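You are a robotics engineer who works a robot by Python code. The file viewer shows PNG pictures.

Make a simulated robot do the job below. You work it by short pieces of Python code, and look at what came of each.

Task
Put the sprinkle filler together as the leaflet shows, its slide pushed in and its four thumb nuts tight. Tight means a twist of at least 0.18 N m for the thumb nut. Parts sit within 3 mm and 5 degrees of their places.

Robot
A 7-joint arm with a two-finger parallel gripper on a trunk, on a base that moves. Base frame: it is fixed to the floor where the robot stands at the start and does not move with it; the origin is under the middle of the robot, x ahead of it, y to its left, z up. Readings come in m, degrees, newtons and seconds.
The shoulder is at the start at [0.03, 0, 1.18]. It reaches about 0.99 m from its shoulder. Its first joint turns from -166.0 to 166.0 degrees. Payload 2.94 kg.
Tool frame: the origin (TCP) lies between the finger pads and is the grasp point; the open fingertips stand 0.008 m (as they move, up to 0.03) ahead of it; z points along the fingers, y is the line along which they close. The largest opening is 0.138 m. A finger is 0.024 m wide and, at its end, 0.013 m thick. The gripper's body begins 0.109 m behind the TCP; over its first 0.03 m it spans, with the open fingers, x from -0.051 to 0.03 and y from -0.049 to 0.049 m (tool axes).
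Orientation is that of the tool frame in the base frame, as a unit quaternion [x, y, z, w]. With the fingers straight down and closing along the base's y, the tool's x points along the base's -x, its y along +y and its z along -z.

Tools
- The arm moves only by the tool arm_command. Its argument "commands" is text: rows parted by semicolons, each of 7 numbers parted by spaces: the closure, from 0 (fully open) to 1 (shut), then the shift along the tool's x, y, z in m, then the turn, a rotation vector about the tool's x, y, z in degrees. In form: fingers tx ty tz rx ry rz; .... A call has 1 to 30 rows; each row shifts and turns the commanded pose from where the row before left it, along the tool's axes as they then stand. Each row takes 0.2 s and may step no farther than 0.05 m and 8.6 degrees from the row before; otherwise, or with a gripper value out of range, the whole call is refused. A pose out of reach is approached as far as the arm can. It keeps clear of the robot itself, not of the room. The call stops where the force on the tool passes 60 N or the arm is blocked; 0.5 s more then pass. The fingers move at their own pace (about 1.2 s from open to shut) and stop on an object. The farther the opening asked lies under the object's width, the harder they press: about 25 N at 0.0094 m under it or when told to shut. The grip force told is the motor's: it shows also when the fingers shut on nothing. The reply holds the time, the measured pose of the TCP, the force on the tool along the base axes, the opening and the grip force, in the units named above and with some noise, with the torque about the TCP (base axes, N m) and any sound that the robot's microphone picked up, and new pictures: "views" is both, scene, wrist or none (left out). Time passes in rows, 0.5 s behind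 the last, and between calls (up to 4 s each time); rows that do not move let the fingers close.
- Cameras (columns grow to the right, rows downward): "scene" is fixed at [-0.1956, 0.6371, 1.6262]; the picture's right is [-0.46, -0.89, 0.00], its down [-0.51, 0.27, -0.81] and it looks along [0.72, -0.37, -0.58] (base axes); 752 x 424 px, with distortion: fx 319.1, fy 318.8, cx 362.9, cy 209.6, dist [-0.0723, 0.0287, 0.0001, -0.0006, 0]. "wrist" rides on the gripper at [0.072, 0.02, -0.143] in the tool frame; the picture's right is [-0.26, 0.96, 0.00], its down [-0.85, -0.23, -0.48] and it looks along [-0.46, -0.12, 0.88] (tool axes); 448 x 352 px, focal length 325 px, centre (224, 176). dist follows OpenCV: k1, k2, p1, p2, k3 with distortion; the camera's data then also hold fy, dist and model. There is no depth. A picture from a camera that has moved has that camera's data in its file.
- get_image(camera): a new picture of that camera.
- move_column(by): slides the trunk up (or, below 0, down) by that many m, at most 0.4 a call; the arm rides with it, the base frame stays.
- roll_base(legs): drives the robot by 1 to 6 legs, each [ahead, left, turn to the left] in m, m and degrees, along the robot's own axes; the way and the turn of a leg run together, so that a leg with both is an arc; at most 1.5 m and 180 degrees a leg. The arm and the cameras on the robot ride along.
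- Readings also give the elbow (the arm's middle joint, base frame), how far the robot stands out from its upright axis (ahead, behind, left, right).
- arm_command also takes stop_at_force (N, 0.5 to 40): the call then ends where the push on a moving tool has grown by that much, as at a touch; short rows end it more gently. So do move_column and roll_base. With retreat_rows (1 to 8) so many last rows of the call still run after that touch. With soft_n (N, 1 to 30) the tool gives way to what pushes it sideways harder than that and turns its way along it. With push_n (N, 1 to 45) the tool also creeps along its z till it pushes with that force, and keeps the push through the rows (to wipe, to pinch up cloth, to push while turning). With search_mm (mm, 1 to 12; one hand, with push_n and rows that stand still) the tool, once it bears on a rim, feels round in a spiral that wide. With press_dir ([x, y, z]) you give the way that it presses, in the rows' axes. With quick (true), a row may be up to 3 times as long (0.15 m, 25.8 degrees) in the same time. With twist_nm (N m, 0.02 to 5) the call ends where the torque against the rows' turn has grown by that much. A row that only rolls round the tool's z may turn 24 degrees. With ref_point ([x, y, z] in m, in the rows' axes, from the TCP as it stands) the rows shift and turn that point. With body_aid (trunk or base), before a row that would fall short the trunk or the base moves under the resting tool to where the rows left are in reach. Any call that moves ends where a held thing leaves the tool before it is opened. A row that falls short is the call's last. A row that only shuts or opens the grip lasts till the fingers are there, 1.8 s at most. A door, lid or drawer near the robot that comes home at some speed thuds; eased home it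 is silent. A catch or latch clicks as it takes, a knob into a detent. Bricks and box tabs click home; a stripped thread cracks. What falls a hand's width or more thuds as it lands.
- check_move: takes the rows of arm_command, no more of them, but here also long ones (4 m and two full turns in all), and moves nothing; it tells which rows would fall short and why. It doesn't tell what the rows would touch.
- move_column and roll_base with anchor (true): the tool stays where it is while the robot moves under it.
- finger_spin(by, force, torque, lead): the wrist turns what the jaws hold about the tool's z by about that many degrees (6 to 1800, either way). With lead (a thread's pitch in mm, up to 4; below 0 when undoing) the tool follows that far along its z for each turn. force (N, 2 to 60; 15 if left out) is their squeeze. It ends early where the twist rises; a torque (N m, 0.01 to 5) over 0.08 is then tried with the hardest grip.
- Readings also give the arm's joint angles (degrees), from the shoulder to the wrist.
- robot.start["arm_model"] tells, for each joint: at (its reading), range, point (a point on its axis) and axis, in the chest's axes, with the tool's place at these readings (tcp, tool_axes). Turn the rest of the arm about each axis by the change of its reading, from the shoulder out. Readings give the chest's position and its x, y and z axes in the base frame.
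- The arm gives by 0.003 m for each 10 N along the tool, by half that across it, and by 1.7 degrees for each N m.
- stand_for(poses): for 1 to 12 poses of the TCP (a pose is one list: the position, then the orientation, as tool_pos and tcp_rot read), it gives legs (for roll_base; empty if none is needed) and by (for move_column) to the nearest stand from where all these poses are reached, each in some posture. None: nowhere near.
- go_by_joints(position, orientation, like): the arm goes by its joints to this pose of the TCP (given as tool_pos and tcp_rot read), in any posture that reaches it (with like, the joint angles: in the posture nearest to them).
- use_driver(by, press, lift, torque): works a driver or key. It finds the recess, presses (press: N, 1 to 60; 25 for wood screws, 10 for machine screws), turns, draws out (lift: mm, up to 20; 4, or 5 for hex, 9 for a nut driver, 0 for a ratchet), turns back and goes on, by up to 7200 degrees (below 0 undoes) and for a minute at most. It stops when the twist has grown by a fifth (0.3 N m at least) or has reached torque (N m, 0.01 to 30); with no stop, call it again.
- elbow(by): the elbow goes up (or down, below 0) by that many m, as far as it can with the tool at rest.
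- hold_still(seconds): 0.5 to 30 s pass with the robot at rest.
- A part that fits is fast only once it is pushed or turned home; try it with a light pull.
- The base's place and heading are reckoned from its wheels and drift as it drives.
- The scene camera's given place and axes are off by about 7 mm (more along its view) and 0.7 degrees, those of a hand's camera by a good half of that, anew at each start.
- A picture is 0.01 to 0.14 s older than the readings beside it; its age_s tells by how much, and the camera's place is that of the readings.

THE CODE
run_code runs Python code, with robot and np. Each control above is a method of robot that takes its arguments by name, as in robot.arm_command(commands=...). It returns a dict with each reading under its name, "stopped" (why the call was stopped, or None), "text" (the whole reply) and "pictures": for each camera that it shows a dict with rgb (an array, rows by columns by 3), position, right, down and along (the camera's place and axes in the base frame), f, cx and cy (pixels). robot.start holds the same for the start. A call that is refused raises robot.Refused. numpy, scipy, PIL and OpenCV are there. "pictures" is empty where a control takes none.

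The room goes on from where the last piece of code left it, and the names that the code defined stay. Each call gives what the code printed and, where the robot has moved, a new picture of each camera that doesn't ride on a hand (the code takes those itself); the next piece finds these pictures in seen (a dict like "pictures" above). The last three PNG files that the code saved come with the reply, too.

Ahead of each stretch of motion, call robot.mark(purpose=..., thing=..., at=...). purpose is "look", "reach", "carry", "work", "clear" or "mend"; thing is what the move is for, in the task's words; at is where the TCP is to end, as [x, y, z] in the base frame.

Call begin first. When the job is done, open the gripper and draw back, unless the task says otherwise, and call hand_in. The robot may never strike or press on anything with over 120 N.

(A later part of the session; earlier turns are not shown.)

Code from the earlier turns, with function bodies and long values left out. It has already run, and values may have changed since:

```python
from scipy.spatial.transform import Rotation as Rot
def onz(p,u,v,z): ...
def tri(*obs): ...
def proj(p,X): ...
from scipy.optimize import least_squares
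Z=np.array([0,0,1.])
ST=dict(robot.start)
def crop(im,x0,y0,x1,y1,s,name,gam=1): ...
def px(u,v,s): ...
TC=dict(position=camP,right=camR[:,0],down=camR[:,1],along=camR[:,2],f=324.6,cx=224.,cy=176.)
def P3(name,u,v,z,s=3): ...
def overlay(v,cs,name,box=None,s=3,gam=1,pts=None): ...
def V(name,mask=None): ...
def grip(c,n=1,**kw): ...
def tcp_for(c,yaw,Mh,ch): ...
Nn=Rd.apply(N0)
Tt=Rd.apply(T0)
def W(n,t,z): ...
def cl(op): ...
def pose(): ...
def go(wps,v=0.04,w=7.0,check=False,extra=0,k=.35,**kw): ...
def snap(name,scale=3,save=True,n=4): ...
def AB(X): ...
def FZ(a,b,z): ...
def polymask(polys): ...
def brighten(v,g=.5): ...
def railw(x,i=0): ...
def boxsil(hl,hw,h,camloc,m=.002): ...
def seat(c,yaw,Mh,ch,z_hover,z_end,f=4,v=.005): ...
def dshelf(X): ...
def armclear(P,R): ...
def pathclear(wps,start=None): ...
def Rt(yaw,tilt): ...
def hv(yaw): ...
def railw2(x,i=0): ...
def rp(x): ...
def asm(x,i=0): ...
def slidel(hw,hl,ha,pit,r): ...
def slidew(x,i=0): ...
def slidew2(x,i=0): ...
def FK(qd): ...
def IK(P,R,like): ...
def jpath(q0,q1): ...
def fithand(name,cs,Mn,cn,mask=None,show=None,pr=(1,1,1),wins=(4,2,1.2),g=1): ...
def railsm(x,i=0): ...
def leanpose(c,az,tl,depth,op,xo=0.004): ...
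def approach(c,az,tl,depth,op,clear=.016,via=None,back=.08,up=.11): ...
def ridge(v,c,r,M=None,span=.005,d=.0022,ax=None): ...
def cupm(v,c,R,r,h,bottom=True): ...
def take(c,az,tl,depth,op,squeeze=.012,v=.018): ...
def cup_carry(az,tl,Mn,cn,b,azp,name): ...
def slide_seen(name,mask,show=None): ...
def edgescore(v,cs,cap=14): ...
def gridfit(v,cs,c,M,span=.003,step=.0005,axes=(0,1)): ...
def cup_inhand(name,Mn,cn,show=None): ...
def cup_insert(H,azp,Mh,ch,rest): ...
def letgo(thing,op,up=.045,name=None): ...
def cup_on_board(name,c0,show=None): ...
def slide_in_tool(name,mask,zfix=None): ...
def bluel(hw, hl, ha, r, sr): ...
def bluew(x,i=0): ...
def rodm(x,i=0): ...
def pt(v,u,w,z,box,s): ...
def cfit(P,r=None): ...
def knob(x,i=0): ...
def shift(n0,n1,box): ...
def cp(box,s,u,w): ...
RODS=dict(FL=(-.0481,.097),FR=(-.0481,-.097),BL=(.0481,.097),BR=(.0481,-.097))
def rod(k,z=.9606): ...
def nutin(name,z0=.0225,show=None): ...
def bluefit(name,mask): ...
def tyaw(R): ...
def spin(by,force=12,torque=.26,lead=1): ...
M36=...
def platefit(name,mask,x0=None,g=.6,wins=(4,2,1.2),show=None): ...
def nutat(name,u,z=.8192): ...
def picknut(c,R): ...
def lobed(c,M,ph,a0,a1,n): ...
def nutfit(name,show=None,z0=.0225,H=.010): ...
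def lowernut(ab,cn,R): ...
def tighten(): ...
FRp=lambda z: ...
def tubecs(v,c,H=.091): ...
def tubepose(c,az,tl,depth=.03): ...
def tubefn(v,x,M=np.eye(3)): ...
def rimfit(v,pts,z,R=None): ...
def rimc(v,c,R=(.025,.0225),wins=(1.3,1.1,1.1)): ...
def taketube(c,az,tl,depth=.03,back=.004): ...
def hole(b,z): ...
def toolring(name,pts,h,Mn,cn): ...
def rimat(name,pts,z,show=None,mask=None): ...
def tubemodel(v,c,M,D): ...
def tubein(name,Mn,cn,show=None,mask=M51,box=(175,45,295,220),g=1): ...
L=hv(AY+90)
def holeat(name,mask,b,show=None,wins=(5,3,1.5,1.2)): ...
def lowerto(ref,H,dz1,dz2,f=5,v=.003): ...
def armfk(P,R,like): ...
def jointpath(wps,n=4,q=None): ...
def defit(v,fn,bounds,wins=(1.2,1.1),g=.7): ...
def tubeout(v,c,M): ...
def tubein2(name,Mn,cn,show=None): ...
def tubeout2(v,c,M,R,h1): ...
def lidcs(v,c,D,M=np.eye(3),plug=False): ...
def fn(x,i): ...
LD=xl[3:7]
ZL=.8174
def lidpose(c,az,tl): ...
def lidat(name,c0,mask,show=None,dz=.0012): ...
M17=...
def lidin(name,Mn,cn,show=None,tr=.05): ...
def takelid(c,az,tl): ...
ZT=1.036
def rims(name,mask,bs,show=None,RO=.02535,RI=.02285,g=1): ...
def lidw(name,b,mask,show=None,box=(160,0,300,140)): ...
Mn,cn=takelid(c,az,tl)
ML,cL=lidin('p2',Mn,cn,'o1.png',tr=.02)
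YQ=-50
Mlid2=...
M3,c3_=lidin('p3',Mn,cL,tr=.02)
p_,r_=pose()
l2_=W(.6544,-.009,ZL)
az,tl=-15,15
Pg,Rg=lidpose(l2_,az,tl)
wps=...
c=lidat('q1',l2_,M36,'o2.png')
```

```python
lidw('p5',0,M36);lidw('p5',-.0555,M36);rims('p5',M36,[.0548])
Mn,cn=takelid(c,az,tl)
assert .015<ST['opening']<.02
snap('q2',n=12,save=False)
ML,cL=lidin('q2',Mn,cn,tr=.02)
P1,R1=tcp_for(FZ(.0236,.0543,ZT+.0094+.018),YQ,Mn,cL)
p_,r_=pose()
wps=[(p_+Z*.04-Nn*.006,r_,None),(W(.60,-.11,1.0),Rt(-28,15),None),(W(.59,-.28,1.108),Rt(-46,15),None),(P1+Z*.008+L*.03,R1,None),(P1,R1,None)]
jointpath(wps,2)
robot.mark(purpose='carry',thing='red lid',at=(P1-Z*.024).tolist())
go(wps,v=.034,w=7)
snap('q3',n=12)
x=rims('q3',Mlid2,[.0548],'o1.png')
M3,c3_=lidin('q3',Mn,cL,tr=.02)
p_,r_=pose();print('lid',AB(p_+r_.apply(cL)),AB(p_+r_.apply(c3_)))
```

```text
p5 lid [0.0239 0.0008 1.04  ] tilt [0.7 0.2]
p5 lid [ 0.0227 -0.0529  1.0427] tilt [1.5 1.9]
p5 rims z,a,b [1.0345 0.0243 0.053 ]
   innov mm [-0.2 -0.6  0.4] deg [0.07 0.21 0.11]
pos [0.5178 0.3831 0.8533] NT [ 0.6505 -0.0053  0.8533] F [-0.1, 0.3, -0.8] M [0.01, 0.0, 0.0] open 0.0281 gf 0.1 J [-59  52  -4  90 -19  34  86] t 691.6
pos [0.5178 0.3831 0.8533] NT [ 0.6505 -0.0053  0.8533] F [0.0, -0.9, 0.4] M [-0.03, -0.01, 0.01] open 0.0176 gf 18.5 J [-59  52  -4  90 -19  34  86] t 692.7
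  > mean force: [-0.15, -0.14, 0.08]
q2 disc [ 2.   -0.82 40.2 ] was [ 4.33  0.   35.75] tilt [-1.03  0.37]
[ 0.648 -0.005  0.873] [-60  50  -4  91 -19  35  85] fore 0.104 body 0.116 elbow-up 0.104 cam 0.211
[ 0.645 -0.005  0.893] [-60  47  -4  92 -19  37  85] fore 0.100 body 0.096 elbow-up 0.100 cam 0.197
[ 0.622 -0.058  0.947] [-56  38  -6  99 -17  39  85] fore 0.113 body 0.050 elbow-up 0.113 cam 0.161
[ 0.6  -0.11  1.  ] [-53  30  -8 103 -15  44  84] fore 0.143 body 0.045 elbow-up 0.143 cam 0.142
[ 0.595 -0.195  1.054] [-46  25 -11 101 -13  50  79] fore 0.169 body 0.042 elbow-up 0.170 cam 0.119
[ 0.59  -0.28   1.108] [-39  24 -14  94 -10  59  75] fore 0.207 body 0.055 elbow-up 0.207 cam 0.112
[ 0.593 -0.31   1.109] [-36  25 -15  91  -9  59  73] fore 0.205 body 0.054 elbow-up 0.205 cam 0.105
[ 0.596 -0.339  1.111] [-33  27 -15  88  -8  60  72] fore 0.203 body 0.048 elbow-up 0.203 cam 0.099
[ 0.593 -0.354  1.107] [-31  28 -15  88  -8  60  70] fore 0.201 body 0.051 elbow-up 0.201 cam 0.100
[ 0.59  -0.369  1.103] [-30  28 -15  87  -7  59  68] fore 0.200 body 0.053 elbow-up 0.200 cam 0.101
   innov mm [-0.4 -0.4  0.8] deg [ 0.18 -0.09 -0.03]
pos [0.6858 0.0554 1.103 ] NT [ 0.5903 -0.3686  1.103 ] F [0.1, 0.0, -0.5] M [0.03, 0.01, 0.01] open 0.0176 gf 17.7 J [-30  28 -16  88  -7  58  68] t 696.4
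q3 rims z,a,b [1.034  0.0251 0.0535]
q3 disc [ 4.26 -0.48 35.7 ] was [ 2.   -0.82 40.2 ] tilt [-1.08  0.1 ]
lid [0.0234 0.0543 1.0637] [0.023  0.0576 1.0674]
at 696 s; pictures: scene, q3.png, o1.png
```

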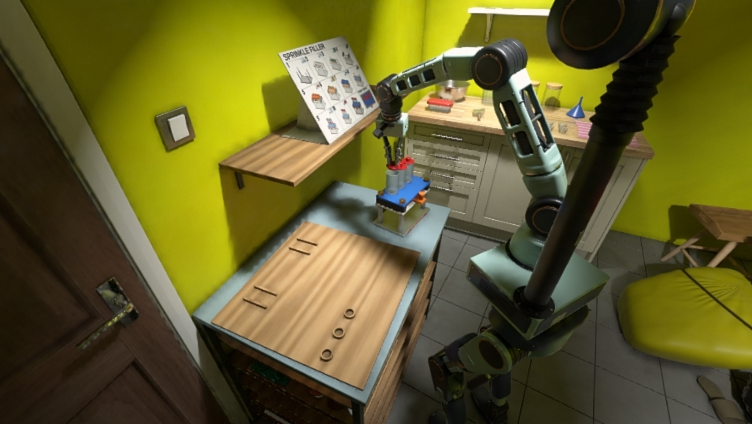

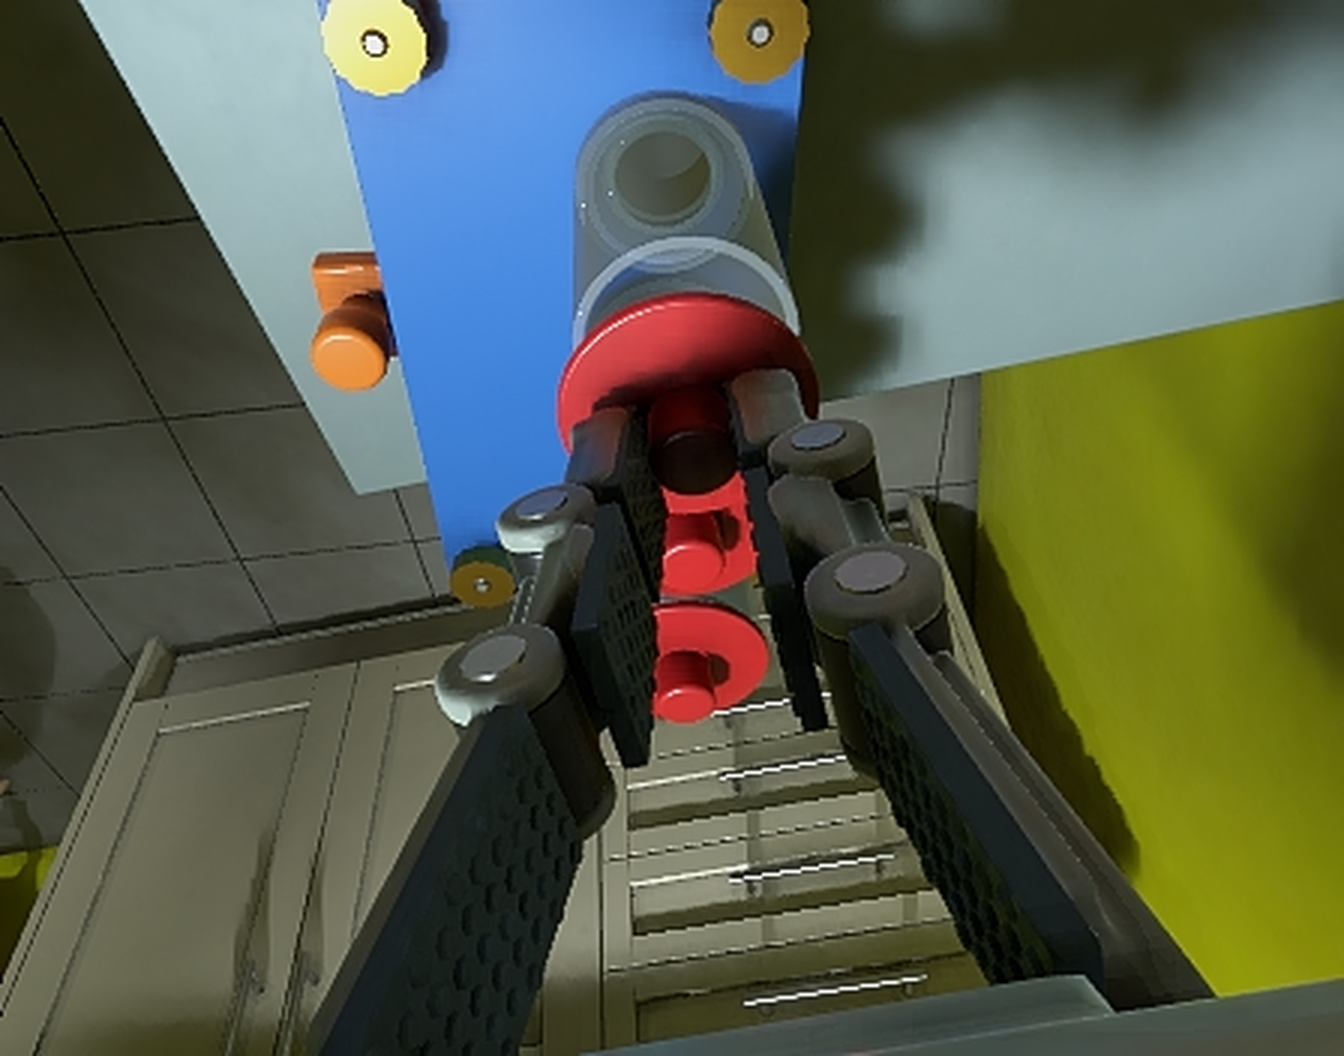

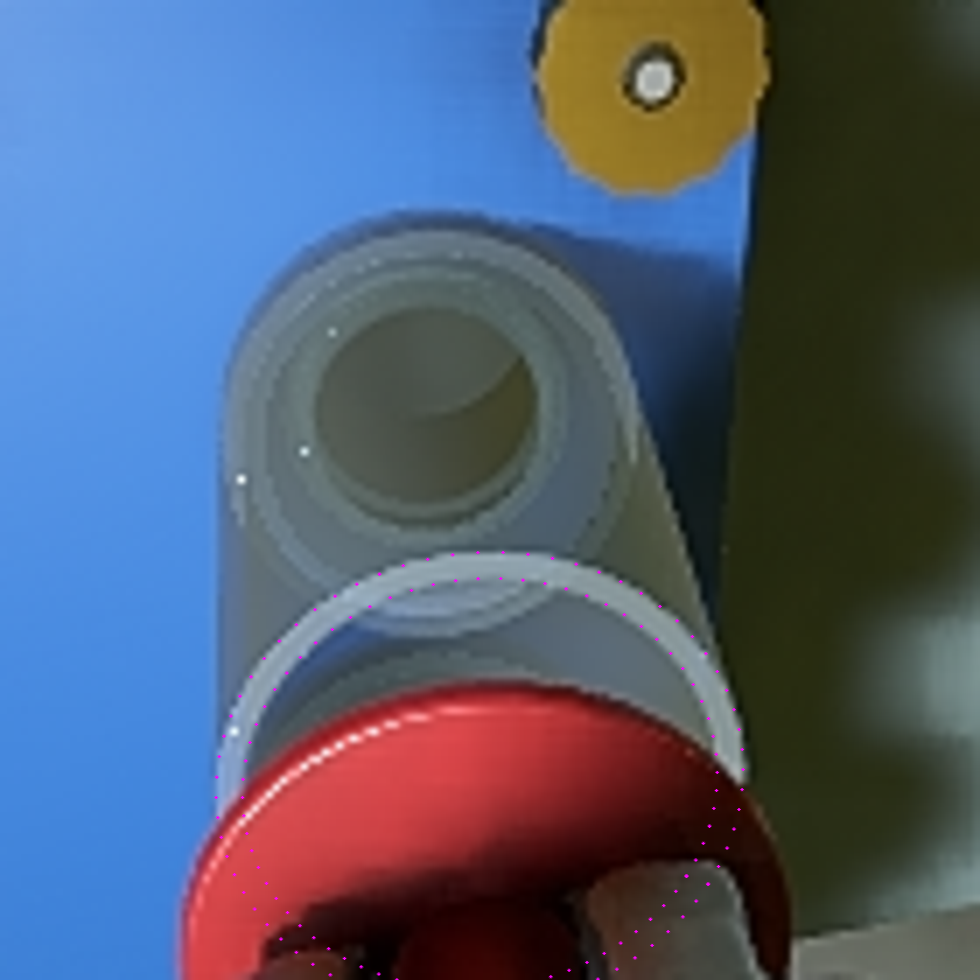

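```python
cL=c3_
r=lowerto(cL,FZ(.0250,.0548,0),.019,.034,f=4,v=.002)
snap('q4',n=12)
```

```text
innov mm [-0.7 -0.2  1.2] deg [ 0.13 -0.04 -0.08]
pos [0.6889 0.0538 1.084 ] NT [ 0.5918 -0.3717  1.084 ] F [0.5, -0.1, -0.4] M [0.03, 0.0, 0.0] open 0.0176 gf 18.5 J [-30  29 -16  89  -7  56  68] t 698.0
   innov mm [-1.5 -0.9 -0. ] deg [ 0.13 -0.02 -0.07]
pos [0.6889 0.0538 1.0749] NT [ 0.5918 -0.3717  1.0749] F [0.2, 0.3, 0.3] M [-0.01, 0.0, 0.01] open 0.0176 gf 18.5 J [-30  30 -16  90  -7  55  68] t 700.1
  > stopped in row 8: the force on the tool changed by as much as was asked; the commanded pose now lies on the row's line, as far along as the tool got
ref at [0.025  0.0548 1.0393]
at 700 s; pictures: scene, q4.png
```

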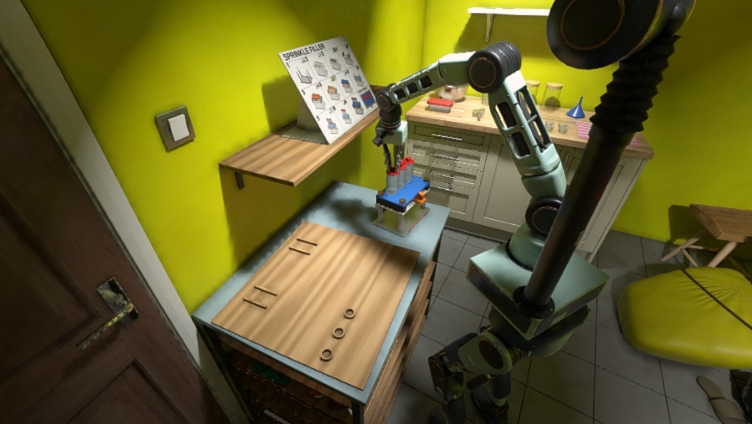

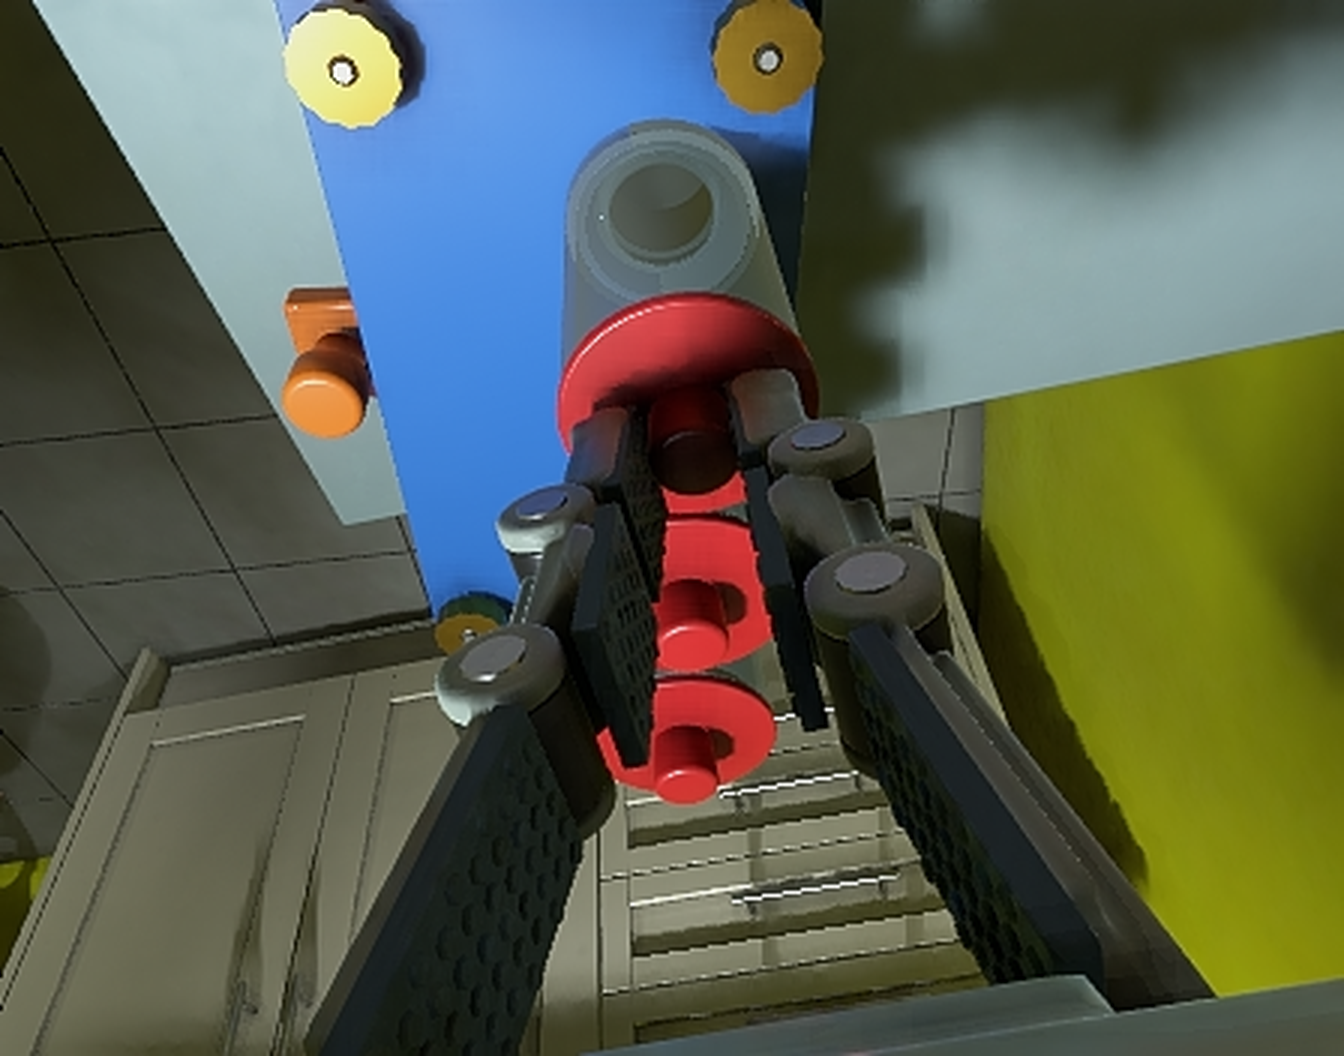

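```python
p_,r_=pose()
Pe=FZ(-.075,.055,1.125);Re=Rt(-12,28)
wps=[(p_+Z*.03-hv(YQ)*.005,r_,None),(Pe,Re,0.)]
jointpath(wps,3)
vv=dict(TC);M=Re.as_matrix();vv=dict(TC,position=Pe+M@TC['position'],right=M@TC['right'],down=M@TC['down'],along=M@TC['along'])
print(proj(vv,[FZ(.024,b,1.045) for b in(-.055,0,.055)]+[rod(k) for k in RODS]+[FZ(-.08,0,.93)]).round())
```

```text
[ 0.592 -0.37   1.085] [-30  30 -16  89  -7  56  68] fore 0.185 body 0.048 elbow-up 0.185 cam 0.095
[ 0.592 -0.368  1.095] [-30  29 -16  88  -7  58  68] fore 0.193 body 0.050 elbow-up 0.193 cam 0.098
[ 0.591 -0.367  1.105] [-30  28 -16  87  -7  59  68] fore 0.201 body 0.052 elbow-up 0.201 cam 0.101
[ 0.559 -0.364  1.112] [-31  19 -15 101 -13  49  60] fore 0.238 body 0.089 elbow-up 0.238 cam 0.163
[ 0.526 -0.361  1.118] [-31  10 -15 113 -18  39  52] fore 0.283 body 0.128 elbow-up 0.283 cam 0.227
[ 0.493 -0.358  1.125] [-30   2 -15 123 -21  31  41] fore 0.333 body 0.172 elbow-up 0.333 cam 0.290
[[222. 190.]
 [260. 162.]
 [306. 125.]
 [259. -25.]
 [139. 128.]
 [333.  40.]
 [209. 155.]
 [157.  30.]]
at 700 s; pictures: none, as the robot has not moved
```

```python
robot.mark(purpose='clear',thing='red lid',at=Pe.tolist())
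grip(cl(.034))
Pe=FZ(-.095,.05,1.12);Re=Rt(-8,26)
go([(p_+Z*.032-hv(YQ)*.004,r_,None),(Pe,Re,0.)],v=.028,w=7,extra=2)
snap('r1',n=16)
acc=np.mean([robot.get_image(camera='scene')['pictures']['scene']['rgb'].astype(float) for i in range(10)],0).astype(np.uint8)
crop(acc,360,140,450,245,10,'sc.png')
```

```text
pos [0.6889 0.0538 1.0749] NT [ 0.5918 -0.3717  1.0749] F [-0.2, -0.3, 0.2] M [0.01, -0.01, 0.0] open 0.0342 gf 0.0 J [-30  30 -16  90  -7  55  68] t 700.9
  > mean force: [0.04, 0.13, -0.01]
   innov mm [-0.2  1.1 -0.1] deg [ 0.23 -0.18 -0.06]
pos [ 0.5859 -0.0067  1.12  ] NT [ 0.473 -0.359  1.12 ] F [0.3, -0.5, -0.3] M [-0.04, 0.0, 0.0] open 0.138 gf 0.1 J [-25  -1 -14 126 -15  30  29] t 703.2
  > mean force: [-0.22, 0.3, -0.15]
at 703 s; pictures: scene, r1.png, sc.png
```

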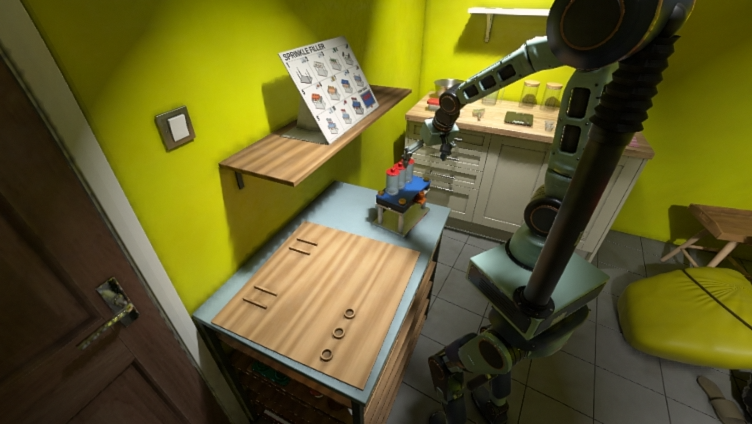

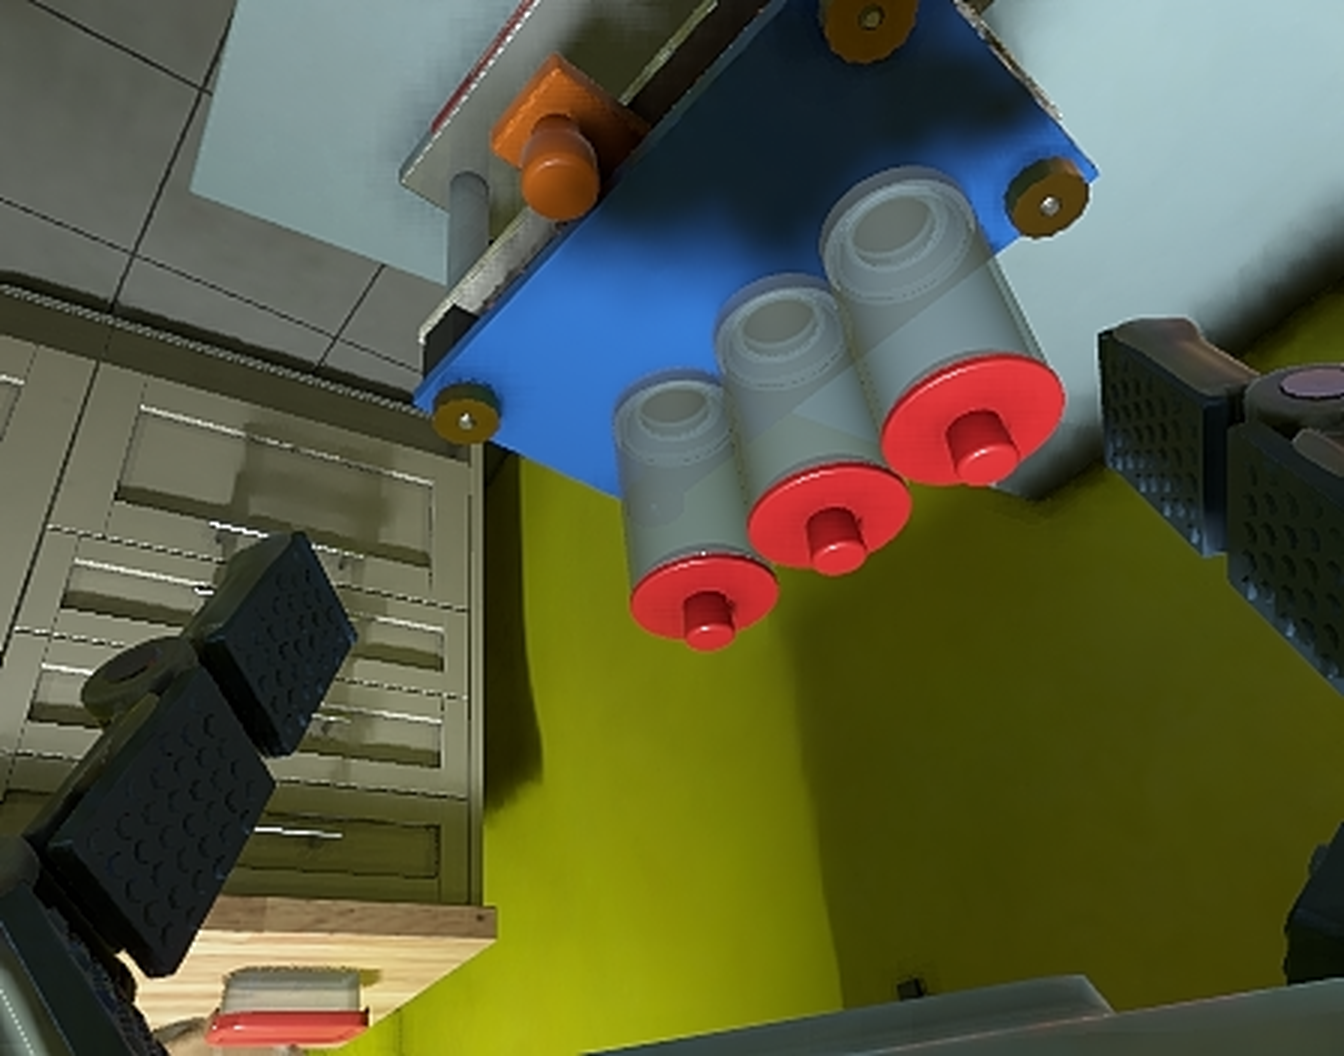

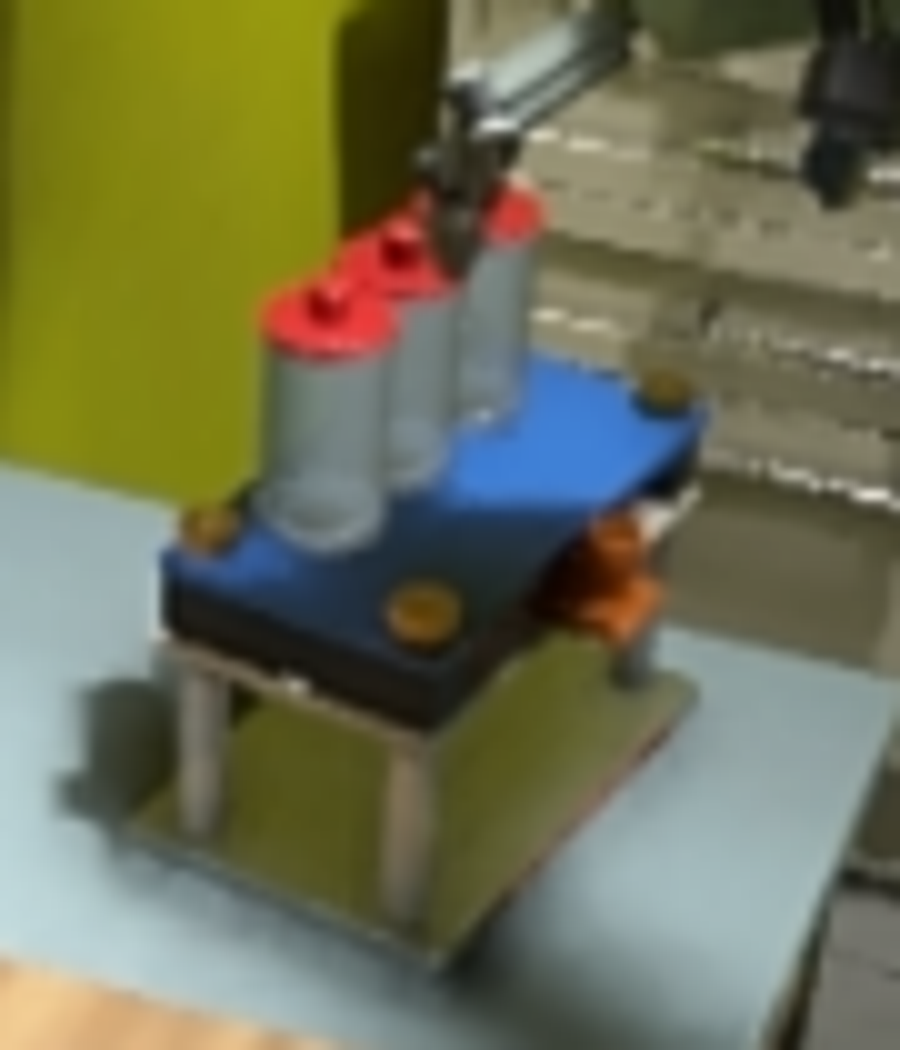

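```python
v=V('r1')
overlay(v,[],'o1.png',box=(200,105,365,225),s=7)
def nutframe(name,obs):
    """re-express the view in the frame of the rods (nut tops at their nominal places)"""
    v=V(name);X=np.array([FZ(*RODS[k],.9598) for k in obs]);U=np.array([px(*u,3) for u in obs.values()]);c0=FZ(0,0,.96)
    def mv(x):
        M=Rot.from_rotvec(x[3:]).as_matrix();w=dict(v);w['position']=c0+M.T@(v['position']-c0-x[:3])
        for k in('right','down','along'):w[k]=M.T@v[k]
        return w
    f=least_squares(lambda x:np.r_[(proj(mv(x),X)-U).ravel()/.3,x/np.array([.002,.002,.001,.005,.005,.005])],np.zeros(6));print(name,(f.x[:3]*1000).round(1),np.degrees(f.x[3:]).round(2),f.fun[:-6].round(1));return mv(f.x)
wr=nutframe('r1',dict(FL=(871,16),BL=(1049,203),FR=(465,419)))
wq=nutframe('q4',dict(FL=(343,70),BL=(767,58),FR=(467,634)))
wq3=nutframe('q3',dict(FL=(374,43),BL=(759,32),FR=(481,584)))
for b in(-.0548,0,.0548):
    w=brighten(wr,.8);Mx=lambda x:Rot.from_rotvec([x[3],x[4],0]).as_matrix()
    fn=lambda x:lidcs(w,FZ(*x[:3]),LD,Mx(x))
    x=defit(w,fn,[(.019,.028),(b-.005,b+.005),(1.036,1.043),(-.03,.03),(-.03,.03)]);print('lid',x[:3],'tilt',np.degrees(x[3:]).round(1),'at z 1.039',AB(onz(wr,*proj(wr,FZ(*x[:3]))[0],1.039)))
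for nm,a,b in[('right',(709,634),(686,785)),('middle',(837,556),(692,645))]:
    X,e=tri((wr,*px(*a,3)),(wq,*px(*b,3)));print(nm,'knob top',AB(X),e)
X,e=tri((wr,*px(561,192,3)),(wq,*px(323,404,3)),(wq3,*px(349,359,3)));print('slide knob',AB(X),e)
w0=nutframe('f0',dict(FL=(981,779),BL=(641,843),BR=(366,131)))
```

```text
r1 [ 1.9 -0.1 -0.9] [-0.17  0.43 -0.16] [-0.7 -1.3  0.5  1.5  0.4  0.3]
q4 [ 1.3 -1.  -1.2] [-0.07  0.1  -0.32] [-0.9 -0.9  0.2  0.8  1.1  0.3]
q3 [ 1.4 -0.8 -0.7] [-0.14  0.03 -0.19] [-0.8 -0.6  0.3  0.6  0.7  0.1]
lid [ 0.0235 -0.0562  1.0394] tilt [ 0.2 -0.4] at z 1.039 [ 0.024  -0.0565  1.039 ]
lid [0.0215 0.0025 1.0413] tilt [-0.1 -0.1] at z 1.039 [0.0244 0.0007 1.039 ]
lid [0.0207 0.0562 1.0417] tilt [-0.7  0.1] at z 1.039 [0.0242 0.0549 1.039 ]
right knob top [ 0.0233 -0.0564  1.0521] [0.0003, 0.0003]
middle knob top [0.0243 0.0001 1.0516] [0.0001, 0.0001]
slide knob [-0.077   0.0009  0.953 ] [0.0011, 0.0004, 0.0006]
f0 [-0.1 -0.2 -0.5] [-0.04  0.08 -0.34] [ 1.2 -0.6 -1.2  0.2 -0.   0.4]
at 703 s; pictures: o1.png
```

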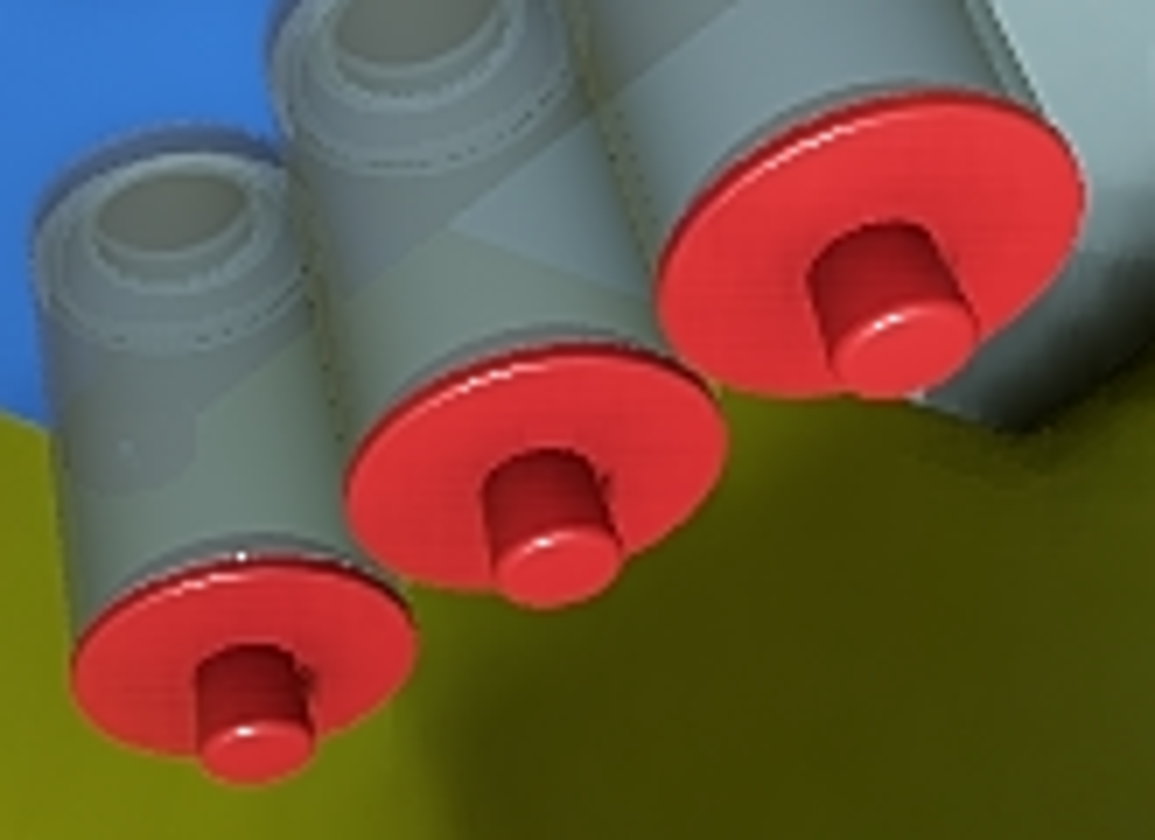

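Request:
hand_in()

```text
Handed in.
```

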